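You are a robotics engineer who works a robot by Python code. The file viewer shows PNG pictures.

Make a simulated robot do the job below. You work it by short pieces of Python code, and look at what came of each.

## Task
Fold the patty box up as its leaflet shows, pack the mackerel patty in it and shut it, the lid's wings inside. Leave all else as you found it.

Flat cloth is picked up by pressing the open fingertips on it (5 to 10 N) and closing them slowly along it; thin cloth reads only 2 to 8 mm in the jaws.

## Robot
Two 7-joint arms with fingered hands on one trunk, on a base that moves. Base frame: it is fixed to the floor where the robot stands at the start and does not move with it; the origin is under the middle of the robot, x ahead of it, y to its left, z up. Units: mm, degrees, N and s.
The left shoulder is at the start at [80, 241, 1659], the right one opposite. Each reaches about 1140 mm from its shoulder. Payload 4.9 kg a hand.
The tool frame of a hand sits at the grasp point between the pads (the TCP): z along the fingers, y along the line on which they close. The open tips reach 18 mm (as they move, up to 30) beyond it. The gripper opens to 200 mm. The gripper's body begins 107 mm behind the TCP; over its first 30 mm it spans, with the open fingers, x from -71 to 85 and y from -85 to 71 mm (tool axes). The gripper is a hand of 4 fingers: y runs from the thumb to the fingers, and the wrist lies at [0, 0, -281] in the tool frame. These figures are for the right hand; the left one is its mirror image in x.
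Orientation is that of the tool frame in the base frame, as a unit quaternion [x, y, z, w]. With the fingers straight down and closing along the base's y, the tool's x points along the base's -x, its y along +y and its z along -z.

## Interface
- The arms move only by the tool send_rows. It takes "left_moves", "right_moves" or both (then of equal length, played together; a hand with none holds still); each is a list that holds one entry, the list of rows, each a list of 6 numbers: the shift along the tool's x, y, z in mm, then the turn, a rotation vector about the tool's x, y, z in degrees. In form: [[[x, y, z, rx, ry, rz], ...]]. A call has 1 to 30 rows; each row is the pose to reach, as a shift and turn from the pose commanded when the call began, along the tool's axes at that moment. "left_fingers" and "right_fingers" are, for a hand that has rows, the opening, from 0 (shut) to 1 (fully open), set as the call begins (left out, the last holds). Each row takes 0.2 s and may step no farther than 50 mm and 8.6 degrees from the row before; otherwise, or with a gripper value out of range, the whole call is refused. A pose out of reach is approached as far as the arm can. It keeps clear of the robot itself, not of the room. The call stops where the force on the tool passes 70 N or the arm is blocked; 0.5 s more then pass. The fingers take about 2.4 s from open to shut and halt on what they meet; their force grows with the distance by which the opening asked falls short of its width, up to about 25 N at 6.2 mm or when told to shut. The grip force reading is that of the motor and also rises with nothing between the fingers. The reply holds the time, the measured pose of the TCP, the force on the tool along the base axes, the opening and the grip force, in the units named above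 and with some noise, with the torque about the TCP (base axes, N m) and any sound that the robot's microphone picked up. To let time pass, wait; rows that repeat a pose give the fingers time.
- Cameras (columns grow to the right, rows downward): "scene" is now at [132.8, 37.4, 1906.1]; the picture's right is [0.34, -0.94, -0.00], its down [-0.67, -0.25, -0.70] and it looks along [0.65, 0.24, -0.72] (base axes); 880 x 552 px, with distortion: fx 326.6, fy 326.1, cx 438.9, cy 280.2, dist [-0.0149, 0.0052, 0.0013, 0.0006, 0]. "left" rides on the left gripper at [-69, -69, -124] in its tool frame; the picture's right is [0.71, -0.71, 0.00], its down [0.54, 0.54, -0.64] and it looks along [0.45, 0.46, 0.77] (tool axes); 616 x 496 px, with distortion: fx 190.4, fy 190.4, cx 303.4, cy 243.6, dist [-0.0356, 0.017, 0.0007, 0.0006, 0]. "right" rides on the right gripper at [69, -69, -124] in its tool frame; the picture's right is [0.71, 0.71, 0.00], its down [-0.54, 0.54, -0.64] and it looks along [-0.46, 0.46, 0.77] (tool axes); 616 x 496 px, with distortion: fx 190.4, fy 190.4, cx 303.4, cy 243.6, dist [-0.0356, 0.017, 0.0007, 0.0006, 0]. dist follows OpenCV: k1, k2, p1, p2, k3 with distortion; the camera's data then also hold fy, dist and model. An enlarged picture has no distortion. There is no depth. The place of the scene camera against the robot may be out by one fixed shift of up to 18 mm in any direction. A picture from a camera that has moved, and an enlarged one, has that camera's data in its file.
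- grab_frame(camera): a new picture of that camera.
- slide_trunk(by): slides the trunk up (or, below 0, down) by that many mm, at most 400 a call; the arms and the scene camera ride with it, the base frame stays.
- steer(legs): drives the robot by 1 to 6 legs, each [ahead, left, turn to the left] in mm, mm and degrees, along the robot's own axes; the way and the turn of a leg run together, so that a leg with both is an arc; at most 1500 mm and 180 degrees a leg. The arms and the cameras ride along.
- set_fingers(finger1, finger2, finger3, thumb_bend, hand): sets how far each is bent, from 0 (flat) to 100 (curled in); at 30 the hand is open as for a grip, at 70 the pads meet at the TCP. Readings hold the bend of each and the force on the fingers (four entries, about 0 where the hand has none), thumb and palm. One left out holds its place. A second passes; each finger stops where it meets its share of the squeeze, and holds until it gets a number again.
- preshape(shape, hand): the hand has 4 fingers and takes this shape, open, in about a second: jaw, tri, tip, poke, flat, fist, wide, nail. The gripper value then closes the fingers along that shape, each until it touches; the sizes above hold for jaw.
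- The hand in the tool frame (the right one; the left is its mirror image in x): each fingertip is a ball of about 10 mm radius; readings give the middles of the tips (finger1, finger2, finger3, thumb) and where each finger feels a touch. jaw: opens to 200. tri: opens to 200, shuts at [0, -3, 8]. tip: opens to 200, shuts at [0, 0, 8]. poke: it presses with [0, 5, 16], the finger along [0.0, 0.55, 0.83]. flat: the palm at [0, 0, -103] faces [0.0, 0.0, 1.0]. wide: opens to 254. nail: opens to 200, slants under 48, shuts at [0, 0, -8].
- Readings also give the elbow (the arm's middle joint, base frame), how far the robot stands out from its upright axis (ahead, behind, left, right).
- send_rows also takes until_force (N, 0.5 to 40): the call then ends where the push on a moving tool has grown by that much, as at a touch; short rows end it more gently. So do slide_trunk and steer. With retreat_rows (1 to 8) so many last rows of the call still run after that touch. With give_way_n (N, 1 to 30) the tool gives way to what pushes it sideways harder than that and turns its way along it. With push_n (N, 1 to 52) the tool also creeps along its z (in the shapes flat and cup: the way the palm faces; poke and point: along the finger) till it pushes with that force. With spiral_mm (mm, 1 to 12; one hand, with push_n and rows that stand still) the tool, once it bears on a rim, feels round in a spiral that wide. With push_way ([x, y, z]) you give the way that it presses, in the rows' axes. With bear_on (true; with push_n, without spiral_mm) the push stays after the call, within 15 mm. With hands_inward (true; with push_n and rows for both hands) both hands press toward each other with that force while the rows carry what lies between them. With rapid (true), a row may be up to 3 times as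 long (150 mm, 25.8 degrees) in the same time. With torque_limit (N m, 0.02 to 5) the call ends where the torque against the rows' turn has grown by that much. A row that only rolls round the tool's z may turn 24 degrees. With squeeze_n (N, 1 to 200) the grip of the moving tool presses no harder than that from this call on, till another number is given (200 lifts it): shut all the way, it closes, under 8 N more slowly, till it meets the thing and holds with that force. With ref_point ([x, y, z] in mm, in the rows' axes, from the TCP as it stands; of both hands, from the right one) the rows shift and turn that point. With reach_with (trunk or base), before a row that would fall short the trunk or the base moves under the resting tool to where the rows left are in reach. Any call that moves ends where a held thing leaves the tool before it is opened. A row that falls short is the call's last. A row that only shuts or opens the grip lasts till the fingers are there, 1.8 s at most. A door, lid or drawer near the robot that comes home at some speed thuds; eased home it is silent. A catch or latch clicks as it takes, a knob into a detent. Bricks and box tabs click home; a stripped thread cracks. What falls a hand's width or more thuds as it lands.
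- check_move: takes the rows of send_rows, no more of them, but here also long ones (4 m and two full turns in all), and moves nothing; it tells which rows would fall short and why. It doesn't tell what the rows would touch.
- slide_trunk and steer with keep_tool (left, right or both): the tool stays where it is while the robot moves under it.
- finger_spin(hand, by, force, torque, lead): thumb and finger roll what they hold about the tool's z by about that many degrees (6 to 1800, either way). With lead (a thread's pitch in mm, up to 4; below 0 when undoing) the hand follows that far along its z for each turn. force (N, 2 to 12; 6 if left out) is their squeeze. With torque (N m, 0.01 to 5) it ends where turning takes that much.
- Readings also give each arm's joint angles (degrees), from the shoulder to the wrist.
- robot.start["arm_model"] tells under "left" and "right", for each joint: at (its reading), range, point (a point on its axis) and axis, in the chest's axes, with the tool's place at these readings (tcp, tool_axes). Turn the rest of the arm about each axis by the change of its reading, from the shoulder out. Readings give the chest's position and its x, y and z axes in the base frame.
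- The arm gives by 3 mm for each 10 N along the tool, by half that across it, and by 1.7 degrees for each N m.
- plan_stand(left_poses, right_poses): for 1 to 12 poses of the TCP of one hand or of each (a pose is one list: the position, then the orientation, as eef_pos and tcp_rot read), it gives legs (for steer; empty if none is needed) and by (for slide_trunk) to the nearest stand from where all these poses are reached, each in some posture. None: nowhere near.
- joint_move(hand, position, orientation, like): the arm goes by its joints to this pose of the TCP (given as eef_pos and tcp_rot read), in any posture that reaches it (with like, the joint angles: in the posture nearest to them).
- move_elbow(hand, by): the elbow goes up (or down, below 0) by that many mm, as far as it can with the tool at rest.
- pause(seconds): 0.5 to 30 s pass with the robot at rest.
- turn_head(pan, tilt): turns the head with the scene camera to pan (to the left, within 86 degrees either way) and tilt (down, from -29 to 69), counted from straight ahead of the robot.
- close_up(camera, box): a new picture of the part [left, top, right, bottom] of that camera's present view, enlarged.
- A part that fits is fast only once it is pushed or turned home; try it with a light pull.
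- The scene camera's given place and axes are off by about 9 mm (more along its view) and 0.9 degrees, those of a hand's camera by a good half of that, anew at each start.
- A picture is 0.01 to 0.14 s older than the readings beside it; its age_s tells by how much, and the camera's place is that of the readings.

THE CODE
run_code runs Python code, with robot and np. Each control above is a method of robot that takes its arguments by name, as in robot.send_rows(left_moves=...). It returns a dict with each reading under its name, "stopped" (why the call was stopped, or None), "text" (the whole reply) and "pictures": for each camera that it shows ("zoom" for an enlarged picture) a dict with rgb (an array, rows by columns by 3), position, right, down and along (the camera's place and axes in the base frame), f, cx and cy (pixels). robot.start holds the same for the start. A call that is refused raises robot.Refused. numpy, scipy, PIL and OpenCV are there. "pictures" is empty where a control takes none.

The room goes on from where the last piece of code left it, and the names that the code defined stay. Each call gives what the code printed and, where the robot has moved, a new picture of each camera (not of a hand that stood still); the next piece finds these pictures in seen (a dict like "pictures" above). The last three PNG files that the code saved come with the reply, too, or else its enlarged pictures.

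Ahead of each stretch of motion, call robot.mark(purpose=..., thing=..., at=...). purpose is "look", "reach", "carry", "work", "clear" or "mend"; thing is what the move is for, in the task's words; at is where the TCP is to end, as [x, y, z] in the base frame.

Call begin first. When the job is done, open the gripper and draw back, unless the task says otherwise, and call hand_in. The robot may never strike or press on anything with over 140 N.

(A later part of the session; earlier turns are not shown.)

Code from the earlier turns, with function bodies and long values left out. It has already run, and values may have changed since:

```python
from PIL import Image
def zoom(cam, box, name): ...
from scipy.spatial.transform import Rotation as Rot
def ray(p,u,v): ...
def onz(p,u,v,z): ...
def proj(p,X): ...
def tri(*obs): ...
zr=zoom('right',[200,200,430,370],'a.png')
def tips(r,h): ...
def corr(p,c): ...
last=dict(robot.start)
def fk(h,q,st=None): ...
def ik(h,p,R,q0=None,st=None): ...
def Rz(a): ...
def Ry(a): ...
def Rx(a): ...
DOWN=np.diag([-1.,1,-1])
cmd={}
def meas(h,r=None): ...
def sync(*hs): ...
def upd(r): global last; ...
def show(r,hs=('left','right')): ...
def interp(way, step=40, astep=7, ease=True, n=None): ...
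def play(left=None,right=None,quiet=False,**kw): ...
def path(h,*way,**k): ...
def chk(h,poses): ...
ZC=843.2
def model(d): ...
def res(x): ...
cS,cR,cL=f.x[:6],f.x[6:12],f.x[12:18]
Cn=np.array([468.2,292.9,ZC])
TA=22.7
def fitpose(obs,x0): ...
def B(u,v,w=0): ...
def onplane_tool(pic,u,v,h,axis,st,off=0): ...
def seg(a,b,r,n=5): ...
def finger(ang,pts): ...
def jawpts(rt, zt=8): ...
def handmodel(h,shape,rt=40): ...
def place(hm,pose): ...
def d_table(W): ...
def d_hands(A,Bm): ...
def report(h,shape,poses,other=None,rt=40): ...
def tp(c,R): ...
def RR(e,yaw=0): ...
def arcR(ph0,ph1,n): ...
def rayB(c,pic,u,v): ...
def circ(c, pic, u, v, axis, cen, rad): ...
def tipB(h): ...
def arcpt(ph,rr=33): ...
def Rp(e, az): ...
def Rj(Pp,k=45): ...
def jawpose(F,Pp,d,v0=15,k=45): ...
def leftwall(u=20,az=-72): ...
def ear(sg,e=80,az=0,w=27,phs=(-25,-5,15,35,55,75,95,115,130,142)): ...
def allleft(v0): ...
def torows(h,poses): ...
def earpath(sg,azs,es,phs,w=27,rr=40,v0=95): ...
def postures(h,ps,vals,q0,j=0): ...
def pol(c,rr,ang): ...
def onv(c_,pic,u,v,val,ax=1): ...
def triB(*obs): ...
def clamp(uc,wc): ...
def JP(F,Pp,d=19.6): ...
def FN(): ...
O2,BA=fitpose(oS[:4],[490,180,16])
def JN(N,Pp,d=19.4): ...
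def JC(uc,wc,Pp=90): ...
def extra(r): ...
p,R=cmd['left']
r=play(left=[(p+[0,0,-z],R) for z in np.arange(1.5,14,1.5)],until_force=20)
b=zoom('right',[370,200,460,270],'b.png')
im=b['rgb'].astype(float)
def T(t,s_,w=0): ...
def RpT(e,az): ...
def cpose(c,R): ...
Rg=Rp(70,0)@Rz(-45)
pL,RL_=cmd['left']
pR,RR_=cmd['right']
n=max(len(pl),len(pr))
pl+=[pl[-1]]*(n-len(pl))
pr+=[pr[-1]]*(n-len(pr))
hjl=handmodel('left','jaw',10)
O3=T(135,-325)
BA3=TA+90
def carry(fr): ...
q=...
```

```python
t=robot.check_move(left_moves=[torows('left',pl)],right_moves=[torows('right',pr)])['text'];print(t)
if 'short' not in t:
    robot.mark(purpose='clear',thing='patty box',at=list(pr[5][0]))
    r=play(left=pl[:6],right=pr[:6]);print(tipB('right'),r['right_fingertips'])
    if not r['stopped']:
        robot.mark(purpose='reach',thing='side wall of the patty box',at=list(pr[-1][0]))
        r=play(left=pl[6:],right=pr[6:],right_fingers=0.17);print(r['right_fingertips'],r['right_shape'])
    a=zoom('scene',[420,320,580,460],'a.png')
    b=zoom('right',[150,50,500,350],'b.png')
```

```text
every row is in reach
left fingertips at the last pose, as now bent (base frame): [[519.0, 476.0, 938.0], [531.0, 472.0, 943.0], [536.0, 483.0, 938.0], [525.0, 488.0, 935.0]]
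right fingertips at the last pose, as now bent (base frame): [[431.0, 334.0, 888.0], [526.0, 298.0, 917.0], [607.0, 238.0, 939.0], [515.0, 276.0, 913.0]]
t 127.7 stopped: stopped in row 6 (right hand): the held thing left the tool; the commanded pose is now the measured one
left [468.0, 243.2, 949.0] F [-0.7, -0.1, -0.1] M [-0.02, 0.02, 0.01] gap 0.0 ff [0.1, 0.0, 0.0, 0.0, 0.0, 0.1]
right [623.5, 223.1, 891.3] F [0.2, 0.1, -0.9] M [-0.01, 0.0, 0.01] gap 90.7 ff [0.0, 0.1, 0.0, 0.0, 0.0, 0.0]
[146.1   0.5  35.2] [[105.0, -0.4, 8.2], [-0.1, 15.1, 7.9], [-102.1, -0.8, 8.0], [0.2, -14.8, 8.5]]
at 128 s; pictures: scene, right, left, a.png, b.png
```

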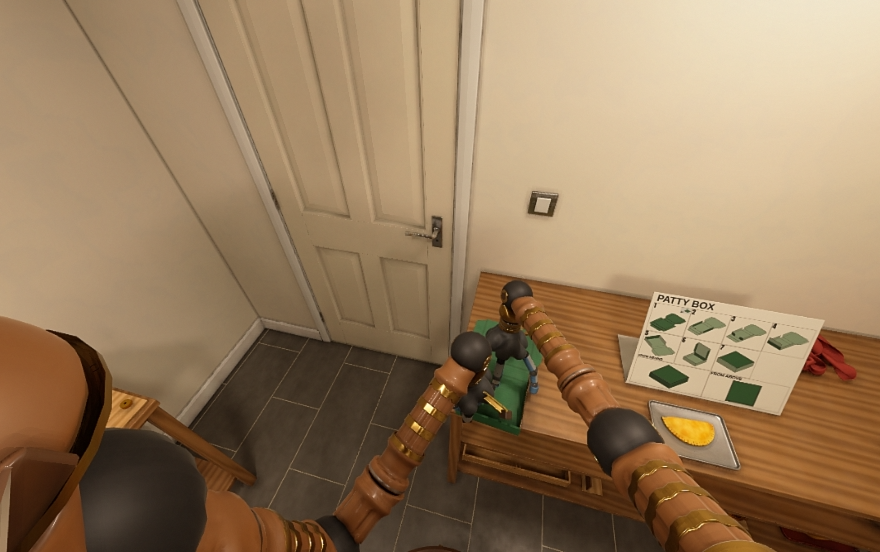

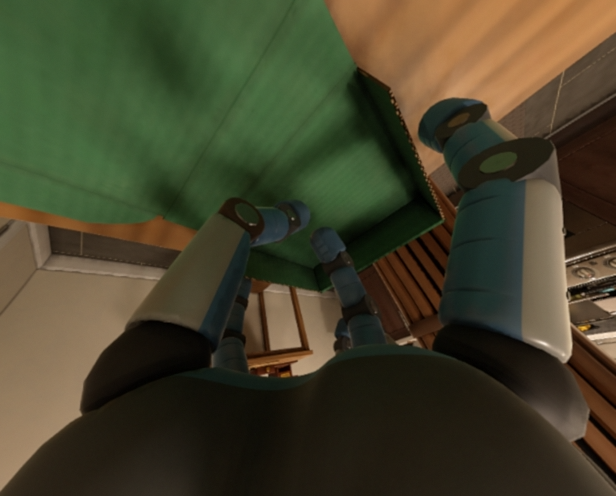

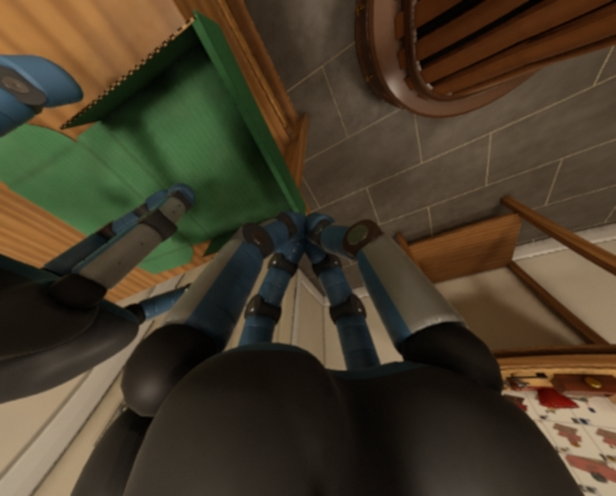

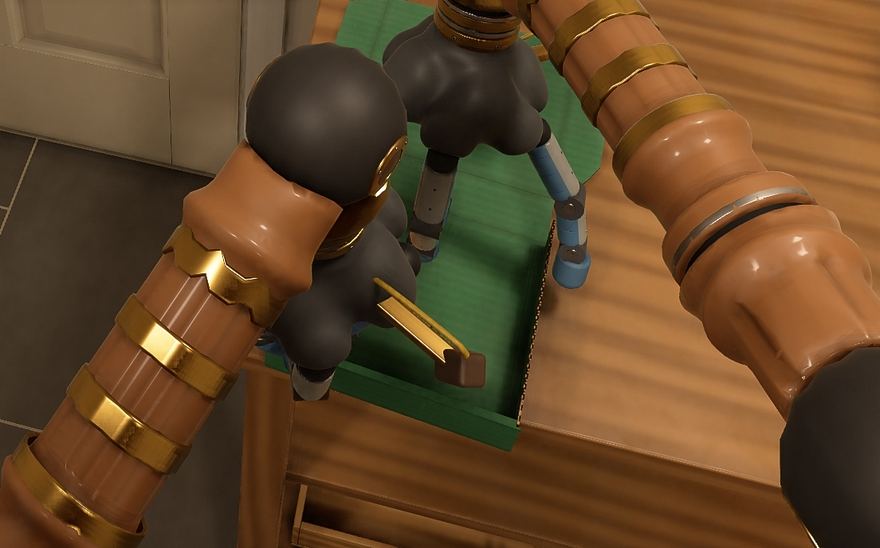

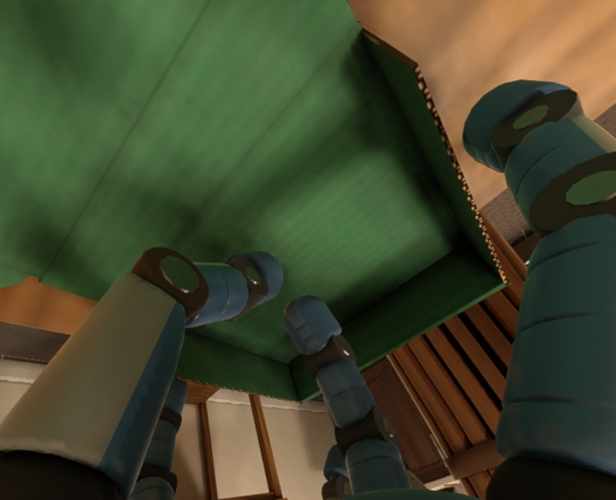

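```python
pl=path('left',cpose(B(-15,100,105),Rp(85,8)),cpose(B(30,230,110),Rp(72,-45)),cpose(T(130,150,95),RpT(60,-90)),step=32,astep=8.3)
pR,RR_=cmd['right']
pr=path('right',(pR+[0,0,25],RR_),cpose(B(130,5,100),Rp(82,165)),cpose(B(95,40,100),Rp(90,105)),cpose(B(64,92,78),Rg),step=25,astep=8.3)
n=max(len(pl),len(pr));pl+=[pl[-1]]*(n-len(pl));pr+=[pr[-1]]*(n-len(pr))
t=robot.check_move(left_moves=[torows('left',pl)],right_moves=[torows('right',pr)])['text'];print(t)
if 'short' not in t:
    robot.mark(purpose='reach',thing='side wall of the patty box',at=list(pr[-1][0]))
    r=play(left=pl,right=pr,right_fingers=0.17);print(r['right_fingertips'],r['right_shape'])
    a=zoom('scene',[420,300,600,460],'a.png')
    b=zoom('right',[130,0,500,350],'b.png')
```

```text
every row is in reach
left fingertips at the last pose, as now bent (base frame): [[520.0, 476.0, 937.0], [532.0, 471.0, 942.0], [537.0, 483.0, 937.0], [526.0, 487.0, 934.0]]
right fingertips at the last pose, as now bent (base frame): [[438.0, 336.0, 895.0], [533.0, 300.0, 925.0], [613.0, 239.0, 946.0], [521.0, 275.0, 918.0]]
t 132.7 stopped: None
left [528.7, 483.7, 944.6] F [0.4, -0.6, 1.2] M [0.01, 0.0, 0.02] gap 0.0 ff [0.0, 0.0, 0.0, 0.0, 0.0, 0.0]
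right [523.4, 286.7, 928.9] F [-0.3, 0.3, 0.5] M [0.0, -0.02, 0.02] gap 43.1 ff [0.0, 0.0, 0.1, 0.0, 0.0, 0.1]
[[32.3, 0.0, 8.4], [0.5, 31.3, 7.1], [-30.2, -0.3, 8.2], [0.4, -31.5, 7.0]] wide
at 133 s; pictures: scene, right, left, a.png, b.png
```

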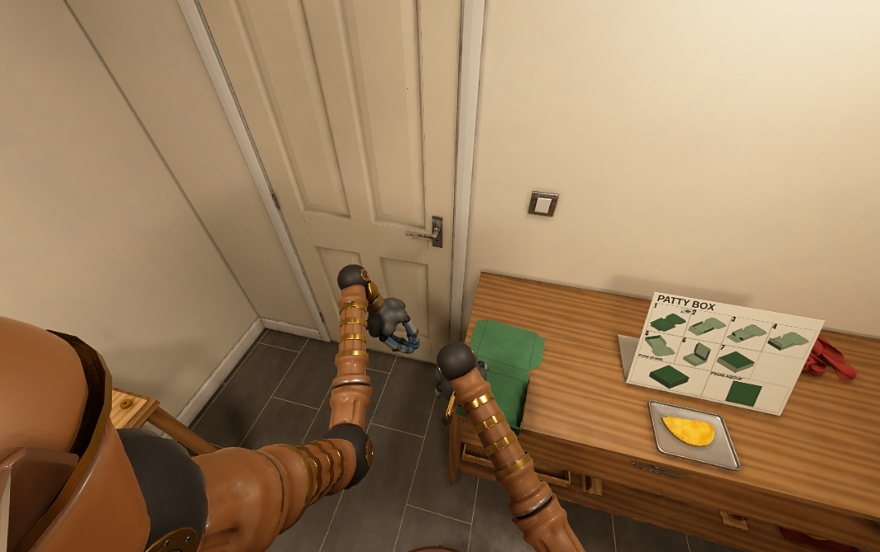

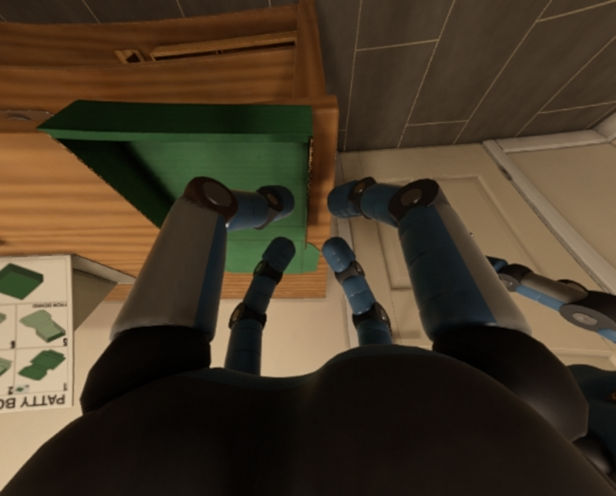

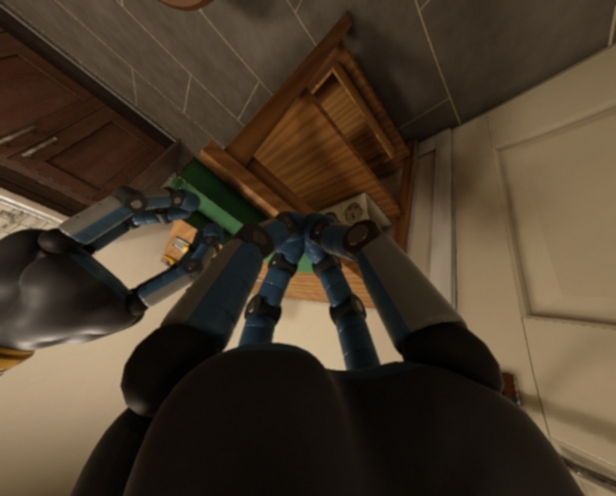

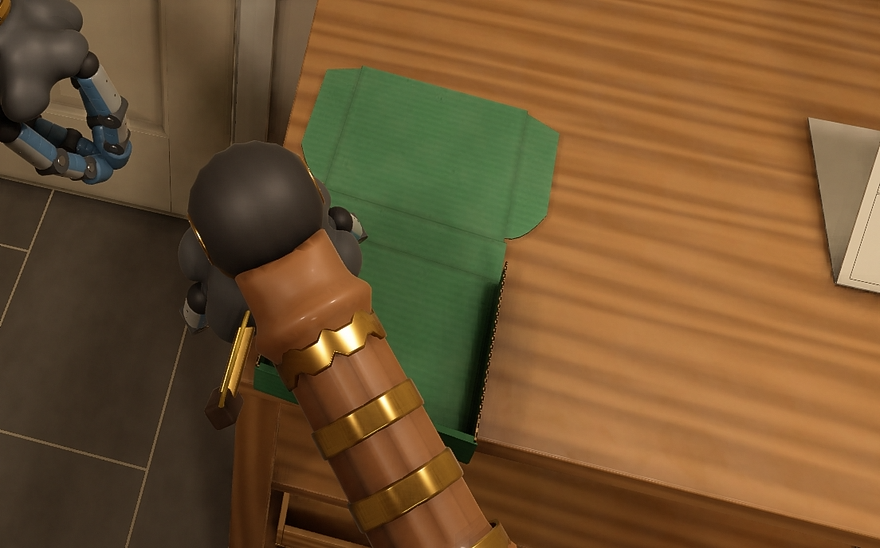

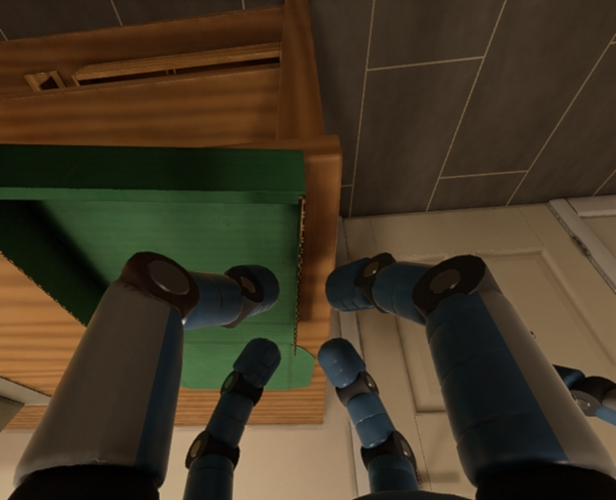

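```python
oS=[('S',a,'lidFL',363,66),('S',a,'lidFR',528,111),('S',a,(-1.5,-91.2,-1.8),468,463),('S',a,(-1.5,91.2,-1.8),254,387)]
O2,BA=fitpose(oS,[500,183,17])
print('wall top',[onv('R',b,u,v,40,2) for u,v in((303,200),(297,330))],'right wall',circ('S',a,506,263,0,(-91.2,-1),41)[0],'front top',onv('R',b,305,191,42,2))
Rg=Rp(70,0)@Rz(-45)
g=cpose(B(60,91.5,25),Rg)
r=play(right=path('right',g,step=16),quiet=True)
r=play(right=[g]*4,right_fingers=0.0);print(r['right_fingertips'],r.get('right_touch'))
b=zoom('right',[130,0,500,350],'b.png')
```

```text
pose [503.  186.9  16.9] res [1.2 0.8 0.7 0.7]
wall top [array([-3.9, 92.4, 40. ]), array([113.1,  93.3,  40. ])] right wall ([163.3, -88.7, 39.9], 86.6) front top [-9.5 93.  42. ]
t 136.4 stopped: None
left [527.4, 483.3, 944.7] F [-0.8, 0.9, -0.1] M [0.01, 0.01, 0.0] gap 0.0 ff [0.1, 0.0, 0.1, 0.0, 0.0, 0.1]
right [528.9, 290.5, 875.1] F [-0.1, -0.3, -0.3] M [-0.04, 0.01, 0.05] gap 2.4 ff [24.3, 26.4, 22.1, 0.0, 26.8, 0.1]
  >> right_touch: [[6.0, -0.9, 7.9], [-1.5, 6.2, 8.2], [-6.5, 1.5, 7.1], [2.1, -5.0, 8.0]]
[[10.5, 1.3, 8.4], [0.3, 11.2, 8.3], [-11.8, 0.4, 7.9], [-0.6, -9.7, 8.1]] [[6.0, -0.9, 7.9], [-1.5, 6.2, 8.2], [-6.5, 1.5, 7.1], [2.1, -5.0, 8.0]]
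at 136 s; pictures: scene, right, b.png
```

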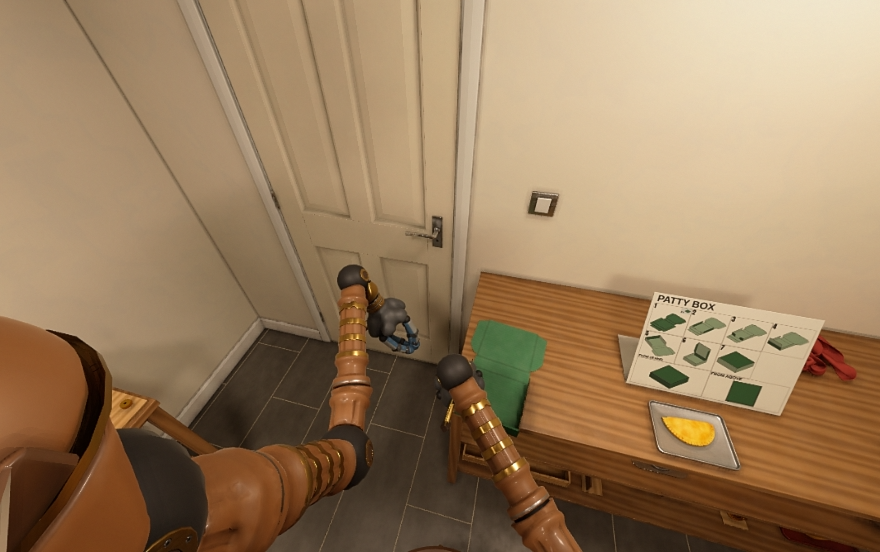

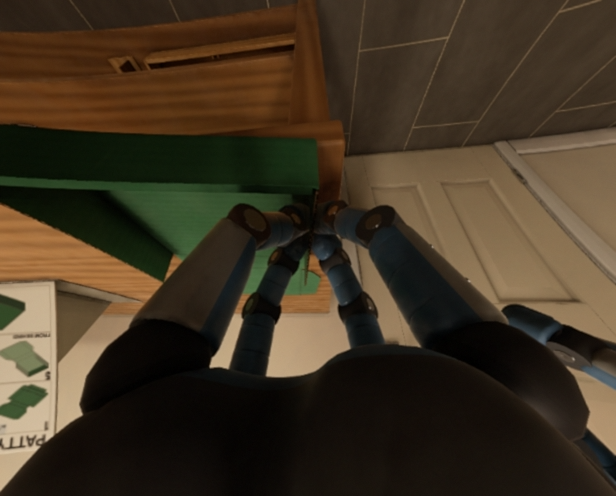

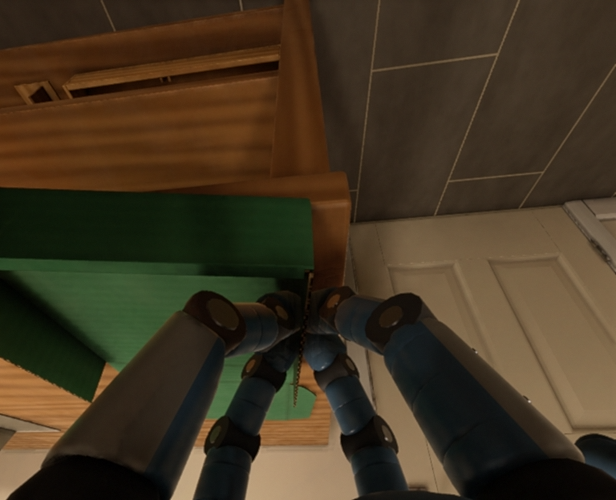

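```python
g0=B(60,91.5,25);g1=O3+Rz(BA3)@[60,91.5,25]
way=[cpose(g0+(g1-g0)*fr+[0,0,2.5*min(1,8*fr,8*(1-fr))],Rz((BA3-BA)*fr)@Rg) for fr in np.linspace(0,1,17)]
pr=interp(way,step=20,astep=4.6)
t=robot.check_move(right_moves=[torows('right',pr)])['text'];print(len(pr),t)
if 'short' not in t:
    robot.mark(purpose='carry',thing='patty box',at=list(pr[-1][0]))
    r=play(right=pr);print(r['right_fingertips'],r['right_joint angles'])
    a=zoom('scene',[420,310,620,450],'a.png')
    b=zoom('left',[150,100,500,350],'b.png')
```

```text
22 every row is in reach
right fingertips at the last pose, as now bent (base frame): [[605.0, 55.0, 865.0], [600.0, 68.0, 870.0], [615.0, 74.0, 871.0], [619.0, 61.0, 865.0]]
t 141.1 stopped: None
left [527.2, 483.0, 944.9] F [-0.6, -0.3, -0.7] M [-0.01, -0.02, -0.02] gap 0.0 ff [0.1, 0.0, 0.1, 0.1, 0.0, 0.0]
right [608.7, 60.9, 878.1] F [-0.8, 1.5, 4.3] M [0.01, 0.02, -0.06] gap 2.0 ff [34.8, 32.4, 35.4, 0.0, 35.7, 0.1]
  >> right_touch: [[5.2, -0.4, 8.3], [-0.4, 5.3, 7.7], [-6.4, -0.4, 7.1], [0.7, -5.2, 7.5]]
[[9.8, 0.7, 8.6], [-0.1, 10.7, 8.1], [-10.2, -0.8, 6.9], [-0.6, -9.7, 8.1]] [13.0, 10.0, -18.8, 91.4, 23.9, -99.7, -131.3]
at 141 s; pictures: scene, right, a.png, b.png
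```

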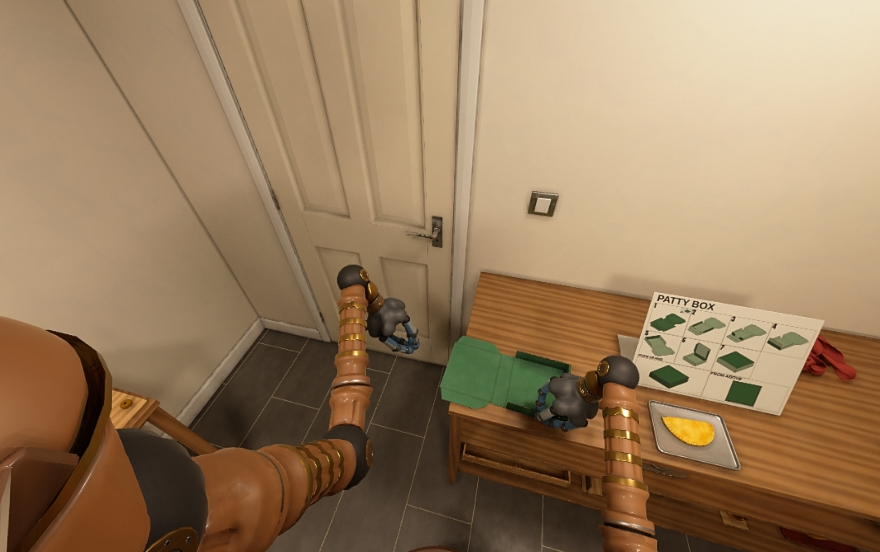

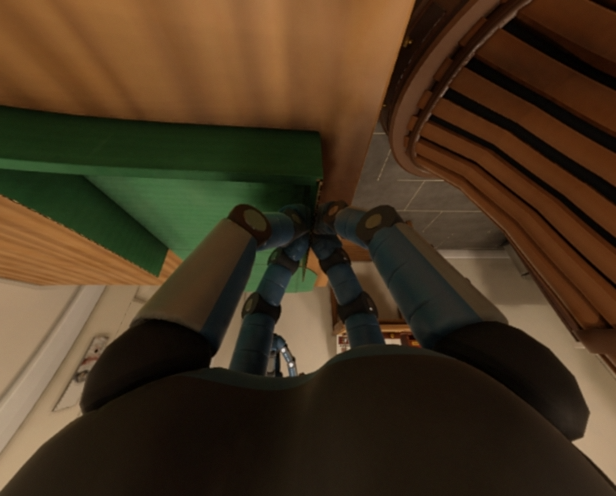

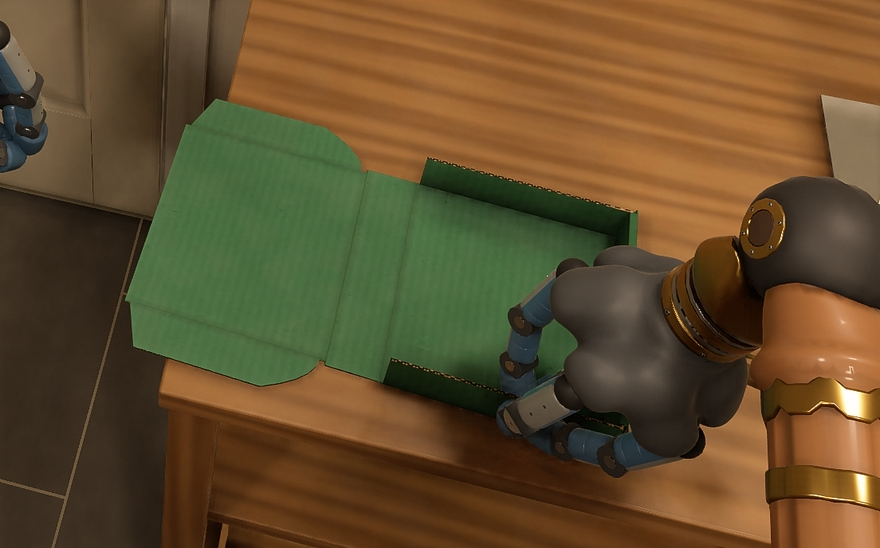

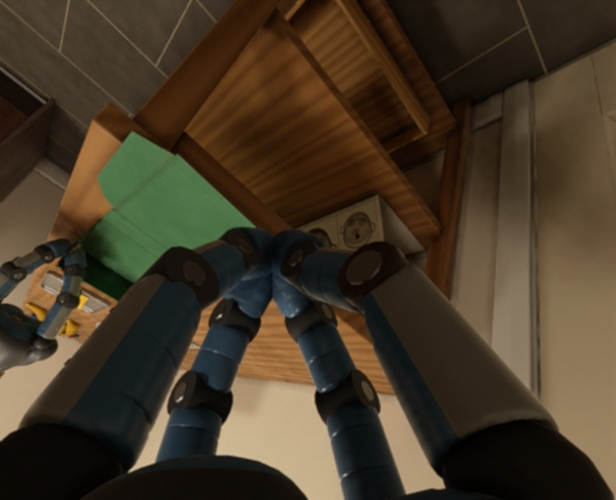

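```python
oS=[('S',a,'lidFL',125,298),('S',a,'lidFR',186,124),('S',a,'baseBR',421,185),('S',a,'baseBL',384,382)]
O2,BA=fitpose(oS,[O3[0],O3[1],BA3]);print(Rz(-TA)@(O2-Cn),BA-TA)
for k,(u,v) in {'backR':(368,170),'backL':(326,364),'notchL':(320,362),'wingL2':(262,386),'wingL1':(133,346),'wingL0':(131,302),'wingR1':(216,99),'wingR2':(323,127),'edge':(166,360),'edge2':(229,100)}.items(): print(k,onv('S',a,u,v,0,2))
print(circ('S',a,428,157,0,(-91.2,-1),41)[0],circ('S',a,392,359,0,(91.2,-1),41)[0])
robot.mark(purpose='reach',thing='lid of the patty box',at=list(B(372,0,-10)))
r=upd(robot.preshape(shape='poke',hand='left'));sync('left')
pl=path('left',tp(B(405,0,15),Rp(58,180)),tp(B(392,0,-14),Rp(58,180)),tp(B(372,0,-18),Rp(58,180)),step=20)
report('left','poke',pl)
t=robot.check_move(left_moves=[torows('left',pl)])['text'];print(t)
if 'short' not in t:
    r=play(left=pl);print(tipB('left'),r['left_fingertips'])
    a=zoom('scene',[380,290,620,450],'a.png')
```

```text
pose [714.4  36.8 108.5] res [0.5 0.7 1.2 1.3]
[ 128.33434175 -331.29382945    0.        ] 85.81280287727876
backR [209.7 -90.5  -0. ]
backL [208.7  89.8   0. ]
notchL [213.3  89.7   0. ]
wingL2 [250.9 121.8   0. ]
wingL1 [352.7 122.4   0. ]
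wingL0 [365.4  88.4   0. ]
wingR1 [ 353.1 -121.2    0. ]
wingR2 [ 255.5 -121.8    0. ]
edge [325.4 125.1   0. ]
edge2 [ 341.7 -123.8    0. ]
([165.2, -91.2, 40.0], 90.1) ([164.0, 90.6, 40.0], 90.9)
left 10 rows; table (np.float64(28.2), 'th', 9) other hand (1000000000.0,)
every row is in reach
left fingertips at the last pose, as now bent (base frame): [[559.0, 401.0, 861.0], [597.0, 386.0, 880.0], [619.0, 422.0, 862.0], [597.0, 387.0, 831.0]]
t 145.2 stopped: None
left [593.5, 390.8, 832.0] F [0.3, 0.0, 0.8] M [0.0, 0.03, 0.02] gap 0.0 ff [0.1, 0.0, 0.0, 0.0, 0.1, 0.0]
right [608.7, 60.9, 878.3] F [-0.6, 1.3, 4.5] M [-0.02, 0.01, -0.04] gap 1.6 ff [34.4, 32.0, 37.3, 0.1, 35.1, 0.0]
  >> right_touch: [[5.7, 0.6, 8.1], [0.7, 5.2, 8.3], [-5.1, -0.3, 7.4], [0.0, -5.1, 8.2]]
[369.9   2.  -18.8] [[-34.7, 0.6, -38.1], [0.0, 34.3, -37.9], [35.5, 0.5, -38.0], [0.3, -0.5, 8.6]]
at 145 s; pictures: scene, left, a.png
```

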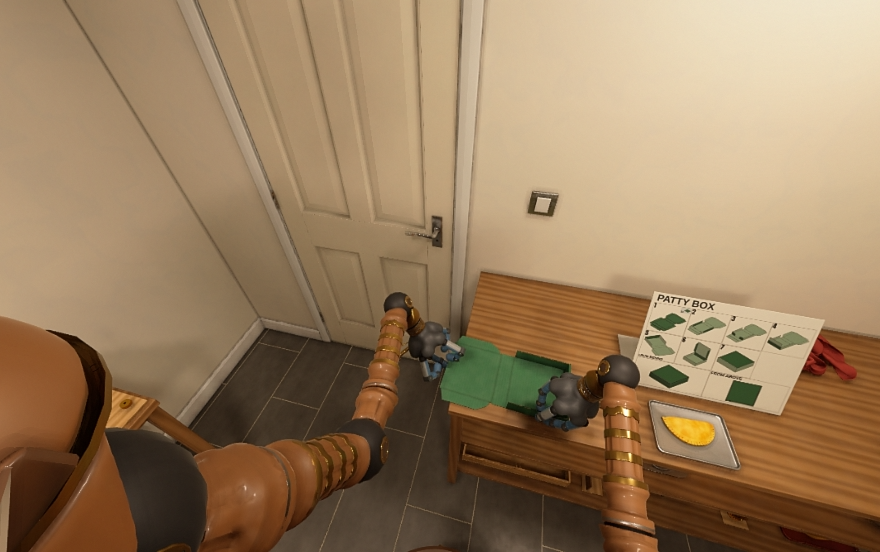

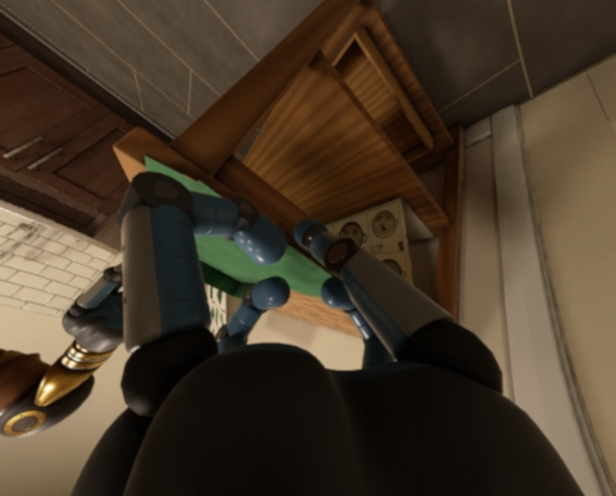

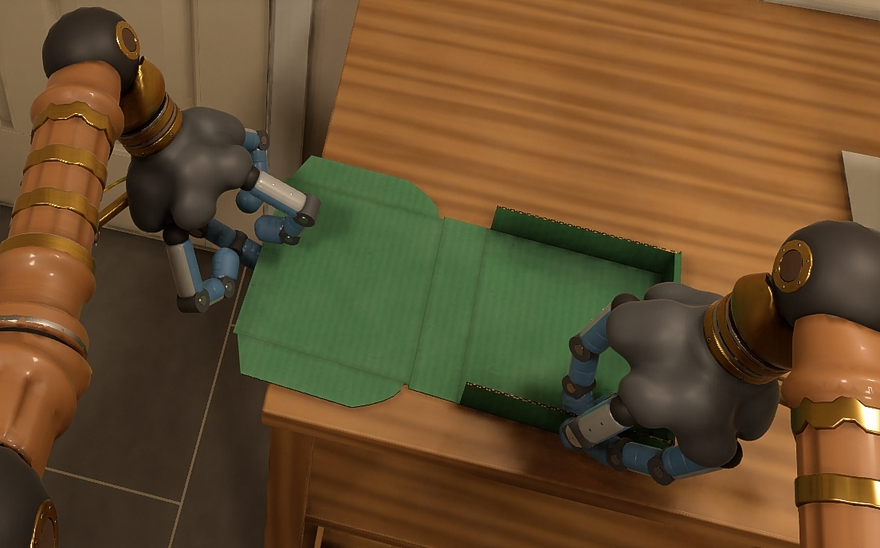

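```python
def lidarc(psi,rr,e): return tp(B(165+rr*np.cos(np.radians(psi)),0,-1+rr*np.sin(np.radians(psi))),Rp(e,180))
K=[(0,201,58),(10,194,57),(20,187,56),(32,181,54),(45,175,52),(58,166,49),(70,155,46),(82,143,43),(92,132,40)]
pl=path('left',*[lidarc(*k) for k in K],step=20)
WRt=place(handmodel('right','jaw',10),meas('right'));report('left','poke',pl,WRt)
t=robot.check_move(left_moves=[torows('left',pl)])['text'];print(t)
if 'short' not in t:
    robot.mark(purpose='work',thing='lid of the patty box',at=list(pl[-1][0]))
    r=play(left=pl);print(tipB('left'))
    a=zoom('scene',[420,300,620,440],'a.png')
    b=zoom('right',[150,100,500,400],'b.png')
```

```text
left 16 rows; table (np.float64(21.2), 'th', 1) other hand (np.float64(85.3), 'th', 'f3', 15)
every row is in reach
left fingertips at the last pose, as now bent (base frame): [[619.0, 212.0, 1005.0], [659.0, 202.0, 1031.0], [685.0, 234.0, 1005.0], [663.0, 189.0, 975.0]]
t 149.8 stopped: None
left [662.5, 194.9, 978.9] F [0.5, 0.7, 0.0] M [0.01, 0.0, -0.01] gap 0.0 ff [0.1, 0.3, 0.0, 0.1, 0.0, 0.0]
right [609.0, 60.4, 878.3] F [-0.4, 0.1, 5.4] M [-0.03, 0.03, -0.07] gap 1.6 ff [33.9, 29.8, 39.2, 0.0, 34.3, 0.2]
  >> right_touch: [[6.0, -0.4, 8.1], [-0.2, 5.4, 8.5], [-4.9, -0.6, 7.3], [0.0, -5.5, 7.3]]
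[160.1  -1.  131.2]
at 150 s; pictures: scene, left, a.png, b.png
```

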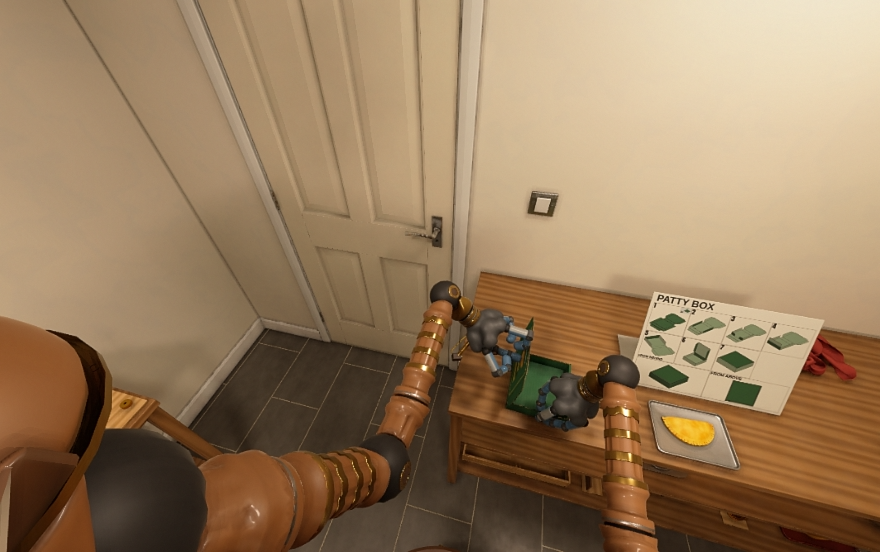

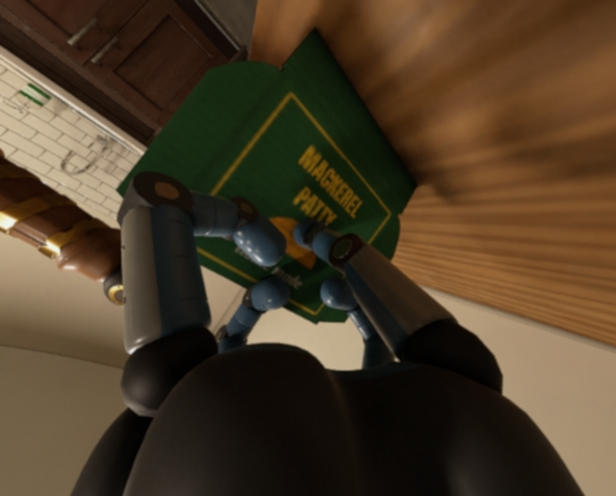

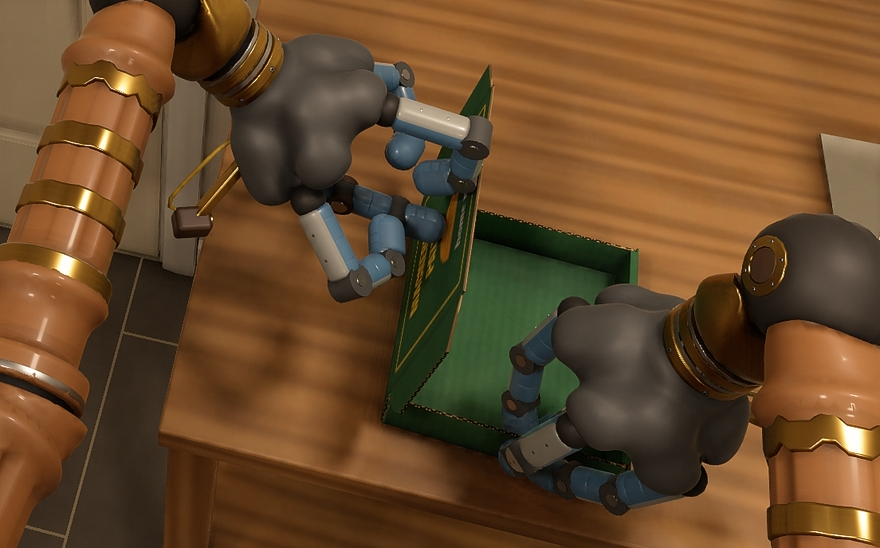

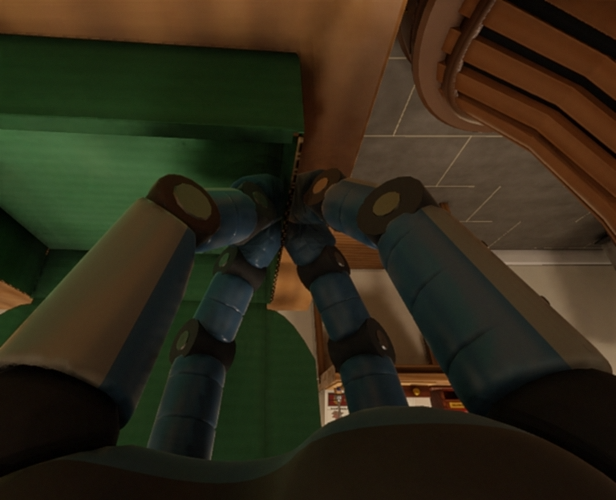

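```python
lp=seen['left']
print('lid top near',onv('S',a,466,291,87),'far',onv('S',a,492,87,-87),'wing near',onv('S',a,448,352,121),'wing far',onv('S',a,489,64,-121))
print('left cam: back crease',onv('L',lp,316,28,-1.8,2),onv('L',lp,417,186,-1.8,2),'lid crease',onv('L',lp,281,69,90),onv('L',lp,401,214,-90))
a=zoom('scene',[495,385,545,420],'a.png')
c=zoom('left',[200,10,440,240],'c.png')
zp=zoom('scene',[635,390,755,475],'b.png')
```

```text
lid top near [140.3  87.  200.2] far [143.6 -87.  198.4] wing near [143.4 121.  180. ] wing far [ 146.9 -121.   184.1]
left cam: back crease [164.6  91.   -1.8] [165.7 -89.1  -1.8] lid crease [181.4  90.   58.6] [164.8 -90.   39.6]
at 150 s; pictures: a.png, c.png, b.png
```

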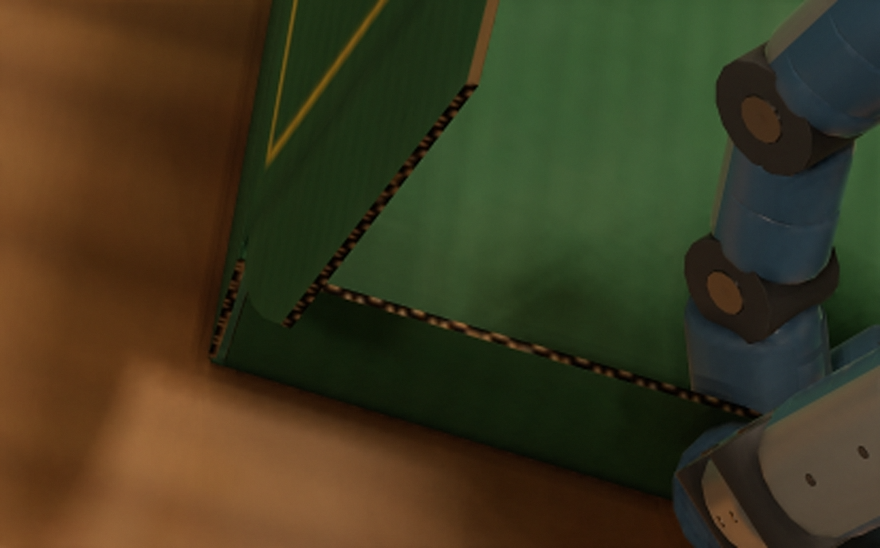

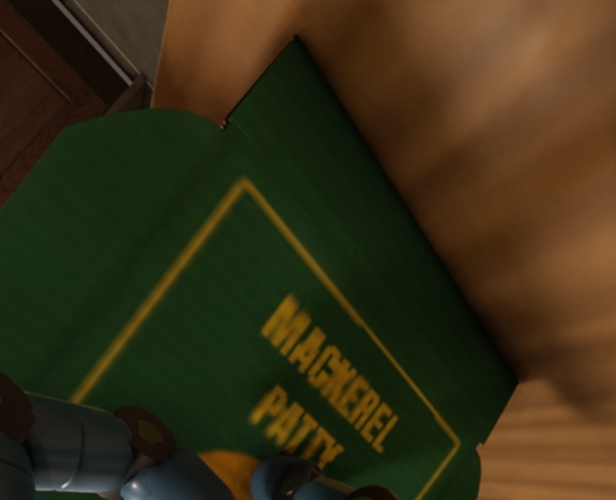

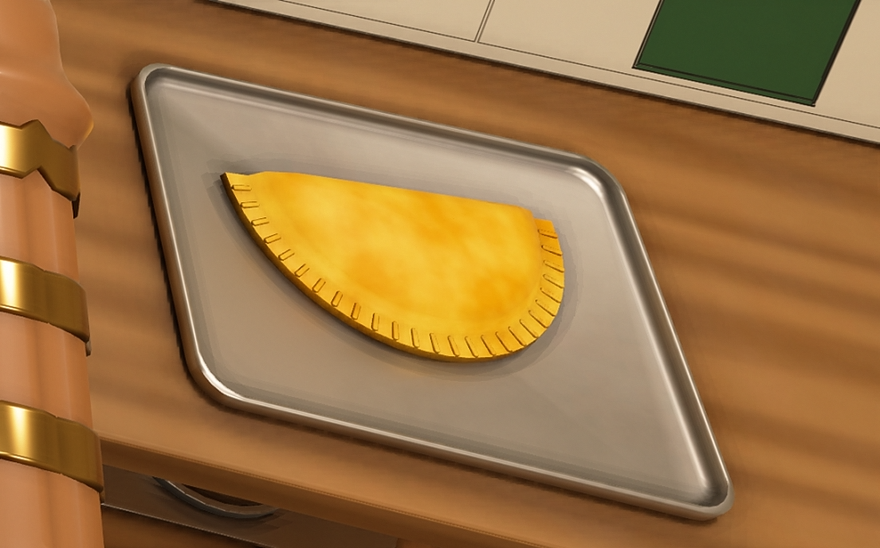

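```python
pl=path('left',tp(B(150,0,118),Rp(40,180)),tp(B(139,0,108),Rp(40,180)),step=9)
r=play(left=pl+[pl[-1]]);print(tipB('left'))
a=zoom('scene',[470,320,600,430],'a.png')
robot.mark(purpose='clear',thing='lid of the patty box',at=list(B(330,0,150)))
pl=path('left',tp(B(190,0,125),Rp(38,180)),tp(B(260,0,125),Rp(30,180)),tp(B(335,0,150),Rp(24,180)),step=28)
t=robot.check_move(left_moves=[torows('left',pl)])['text'];print(t)
if 'short' not in t:
    r=play(left=pl);print(tipB('left'),r['left_joint angles'])
b=zoom('scene',[420,300,620,440],'b.png')
c=zoom('left',[150,50,450,330],'c.png')
```

```text
t 151.5 stopped: None
left [668.0, 176.5, 958.4] F [-0.6, 0.2, 1.4] M [0.0, -0.01, 0.01] gap 0.0 ff [0.0, 0.0, 0.1, 0.0, 1.2, 0.1]
right [609.5, 60.7, 878.4] F [-1.1, 1.0, 4.3] M [-0.01, 0.03, -0.06] gap 1.6 ff [33.6, 30.4, 39.3, 0.0, 34.2, 0.1]
  >> left_touch: [-, -, -, [4.5, -1.0, 19.6]]
  >> right_touch: [[6.0, -1.5, 7.4], [-0.4, 5.5, 9.3], [-4.8, -0.5, 6.5], [0.0, -4.8, 8.4]]
[141.7   0.1 109.6]
every row is in reach
left fingertips at the last pose, as now bent (base frame): [[562.0, 384.0, 1012.0], [599.0, 382.0, 1044.0], [627.0, 406.0, 1013.0], [608.0, 355.0, 994.0]]
t 153.9 stopped: None
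left [605.6, 360.4, 998.6] F [-0.9, 0.7, -0.4] M [-0.03, -0.02, 0.0] gap 0.0 ff [0.1, 0.0, 0.0, 0.0, 0.0, 0.0]
right [609.5, 60.7, 878.4] F [-0.2, -0.6, 5.5] M [0.0, 0.03, -0.07] gap 1.6 ff [33.7, 30.0, 39.5, 0.0, 34.4, 0.0]
  >> right_touch: [[5.9, -0.6, 8.1], [-0.6, 5.4, 8.5], [-4.6, 0.0, 6.7], [0.1, -4.1, 7.8]]
[334.6   0.4 151.4] [-2.8, 24.2, 31.4, 70.2, 52.1, -112.7, -99.6]
at 154 s; pictures: scene, left, a.png, b.png, c.png
```

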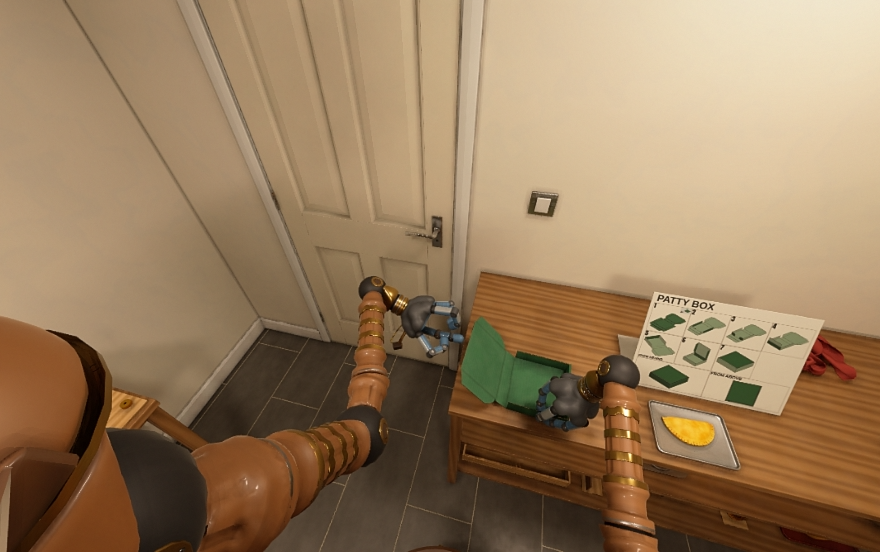

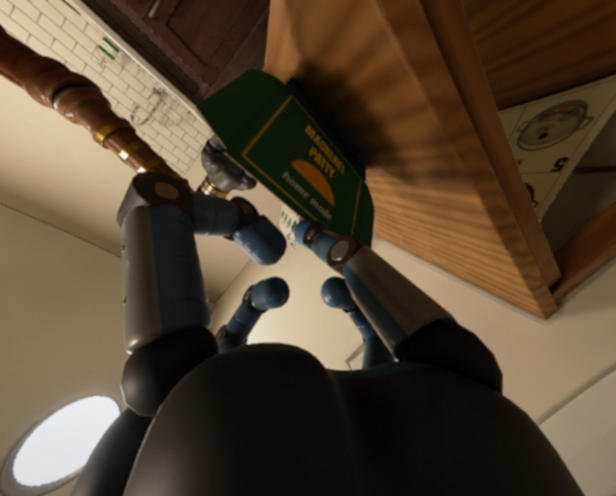

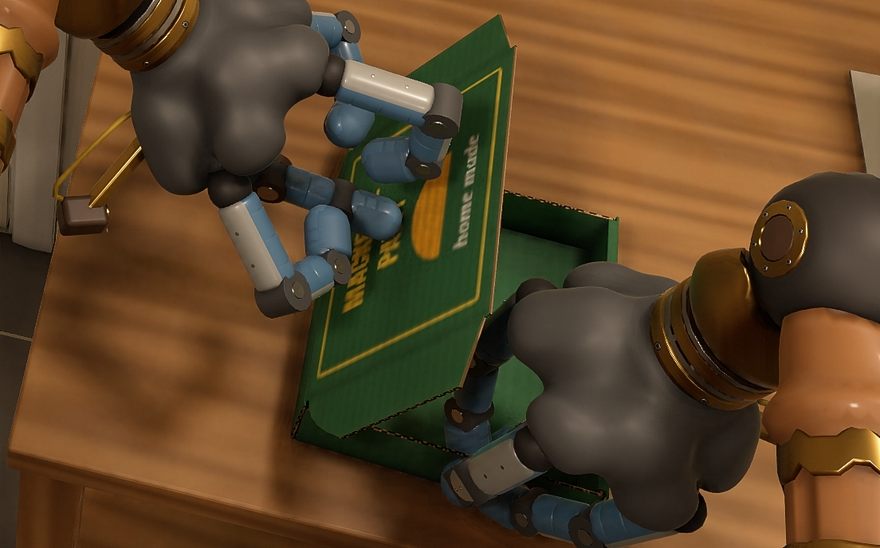

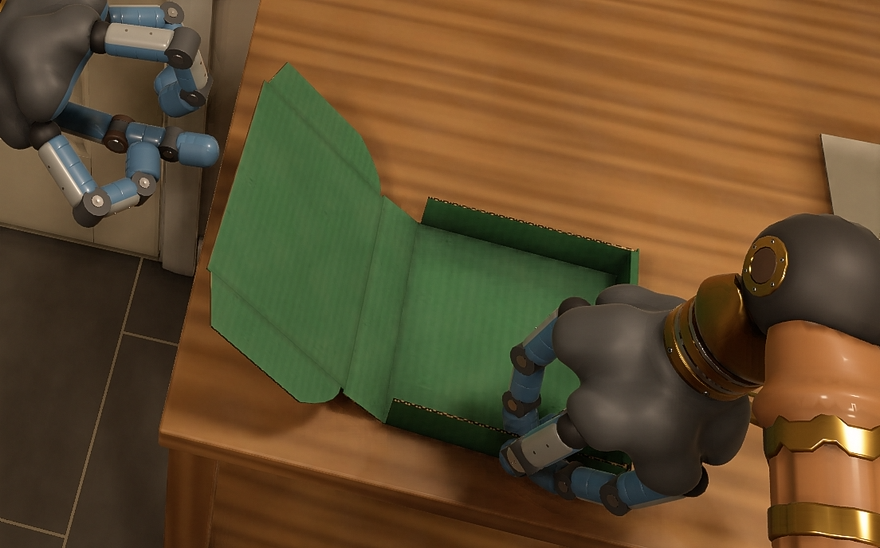

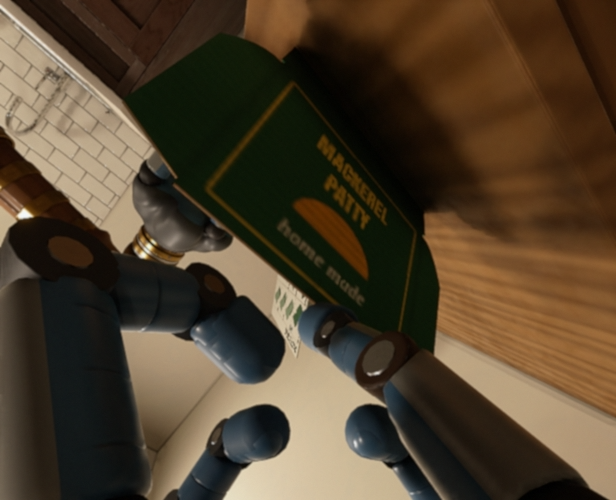

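```python
print('pressed: top',onv('S',a,515,47,-87),onv('S',a,488,316,87),'crease',circ('S',a,308,403,1,(165,-1),44.5))
print('rest: crease',onv('S',b,386,195,-90),onv('S',b,344,391,90),'top',onv('S',b,264,82,-87),onv('S',b,208,268,87))
zp1=zp
def TT(X): return (Rz(-TA)@(X-Cn)).round(1)
cz1=corr(zp1,cS)
for k,(u,v,w) in {'tipL top':(226,174,8),'tipL bot':(220,179,1),'tipR top':(553,221,8),'front':(470,358,8),'frontL':(340,312,8),'domeL':(262,172,16),'domeR':(530,211,16),'trayBL':(150,65,8),'trayBR':(605,165,8),'trayFR':(725,512,8),'trayFL':(205,392,8)}.items(): print(k,TT(onz(cz1,u,v,ZC+w)))
# triangulate with the first views
zp0=None
print(TT(tri((cz1,226,174),(corr(zr,cR),217,196))[0]),TT(tri((cz1,553,221),(corr(zr,cR),82,170))[0]))
zq=zoom('scene',[655,408,722,452],'a.png')
```

```text
pressed: top [ 93.9 -87.  185.1] [ 92.5  87.  182.2] crease [([162.4, 89.4, 43.4], 93.3), ([156.9, 44.1, -44.8], -100.5)]
rest: crease [197.9 -90.   27.5] [198.   90.   27.4] top [311.3 -87.  138.1] [309.2  87.  138.2]
tipL top [ 127.4 -597.8    8. ]
tipL bot [ 128.3 -598.6    1. ]
tipR top [ 139.8 -732.4    8. ]
front [  68.2 -679.4    8. ]
frontL [  75.2 -631.4    8. ]
domeL [ 127.6 -609.    16. ]
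domeR [ 137.5 -718.4   16. ]
trayBL [ 173.7 -575.3    8. ]
trayBR [ 173.  -763.3    8. ]
trayFR [  28.8 -760.3    8. ]
trayFL [  26.7 -568.5    8. ]
[ 127.6 -598.2    6.8] [ 138.4 -730.7   10.3]
at 154 s; pictures: a.png
```

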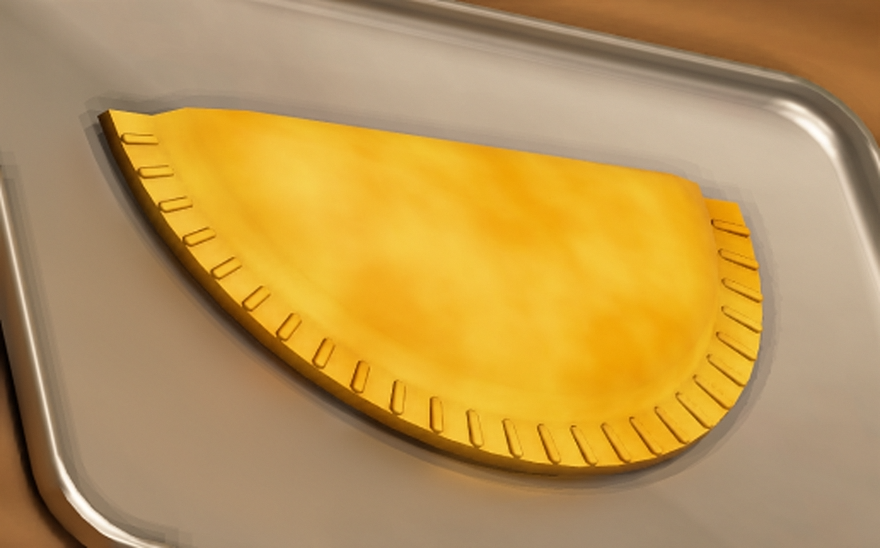

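```python
pa=np.radians(4.9);edge_mid=np.array([133.3,-665.2]);cen=edge_mid-27.5*np.array([np.cos(pa),np.sin(pa)]);print(cen)
def Rv(azT): return Rz(TA+azT-90)@DOWN
for azT in (49.9,139.9):
    q=np.array(last['right_joint angles'])
    Rb=Rv(azT-4.9+(BA-TA-90))
    for nm,x in [('patty',cpose(T(*cen,12),Rv(azT))),('box',cpose(B(85,0,12),Rb))]+[('abut',cpose(B(u_,0,w_),Rot.from_rotvec(Rz(BA)@[0,-np.radians(an),0]).as_matrix()@Rb)) for u_,w_,an in((120,140,40),(170,140,75))]:
        q,e=ik('right',*x,q);print(azT,nm,q.round(),round(e))
```

```text
[ 105.90050435 -667.54896539]
49.9 patty [ 26.  31.  -5.  59.   3. -91. -77.] 0
49.9 box [ -7.  24. -12.  71.   5. -95. -29.] 0
49.9 abut [  -2.   22.    1.   82.   40. -102.  -37.] 0
49.9 abut [ -4.  24.  12.  60.  69. -96. -54.] 0
139.9 patty [  34.   33.  -21.   59.   11.  -90. -162.] 0
139.9 box [   3.   25.  -27.   71.   11.  -94. -114.] 0
139.9 abut [   9.   23.  -13.   82.   46.  -99. -124.] 0
139.9 abut [   5.   23.   -3.   60.   76.  -93. -143.] 0
at 154 s; pictures: none, as the robot has not moved
```

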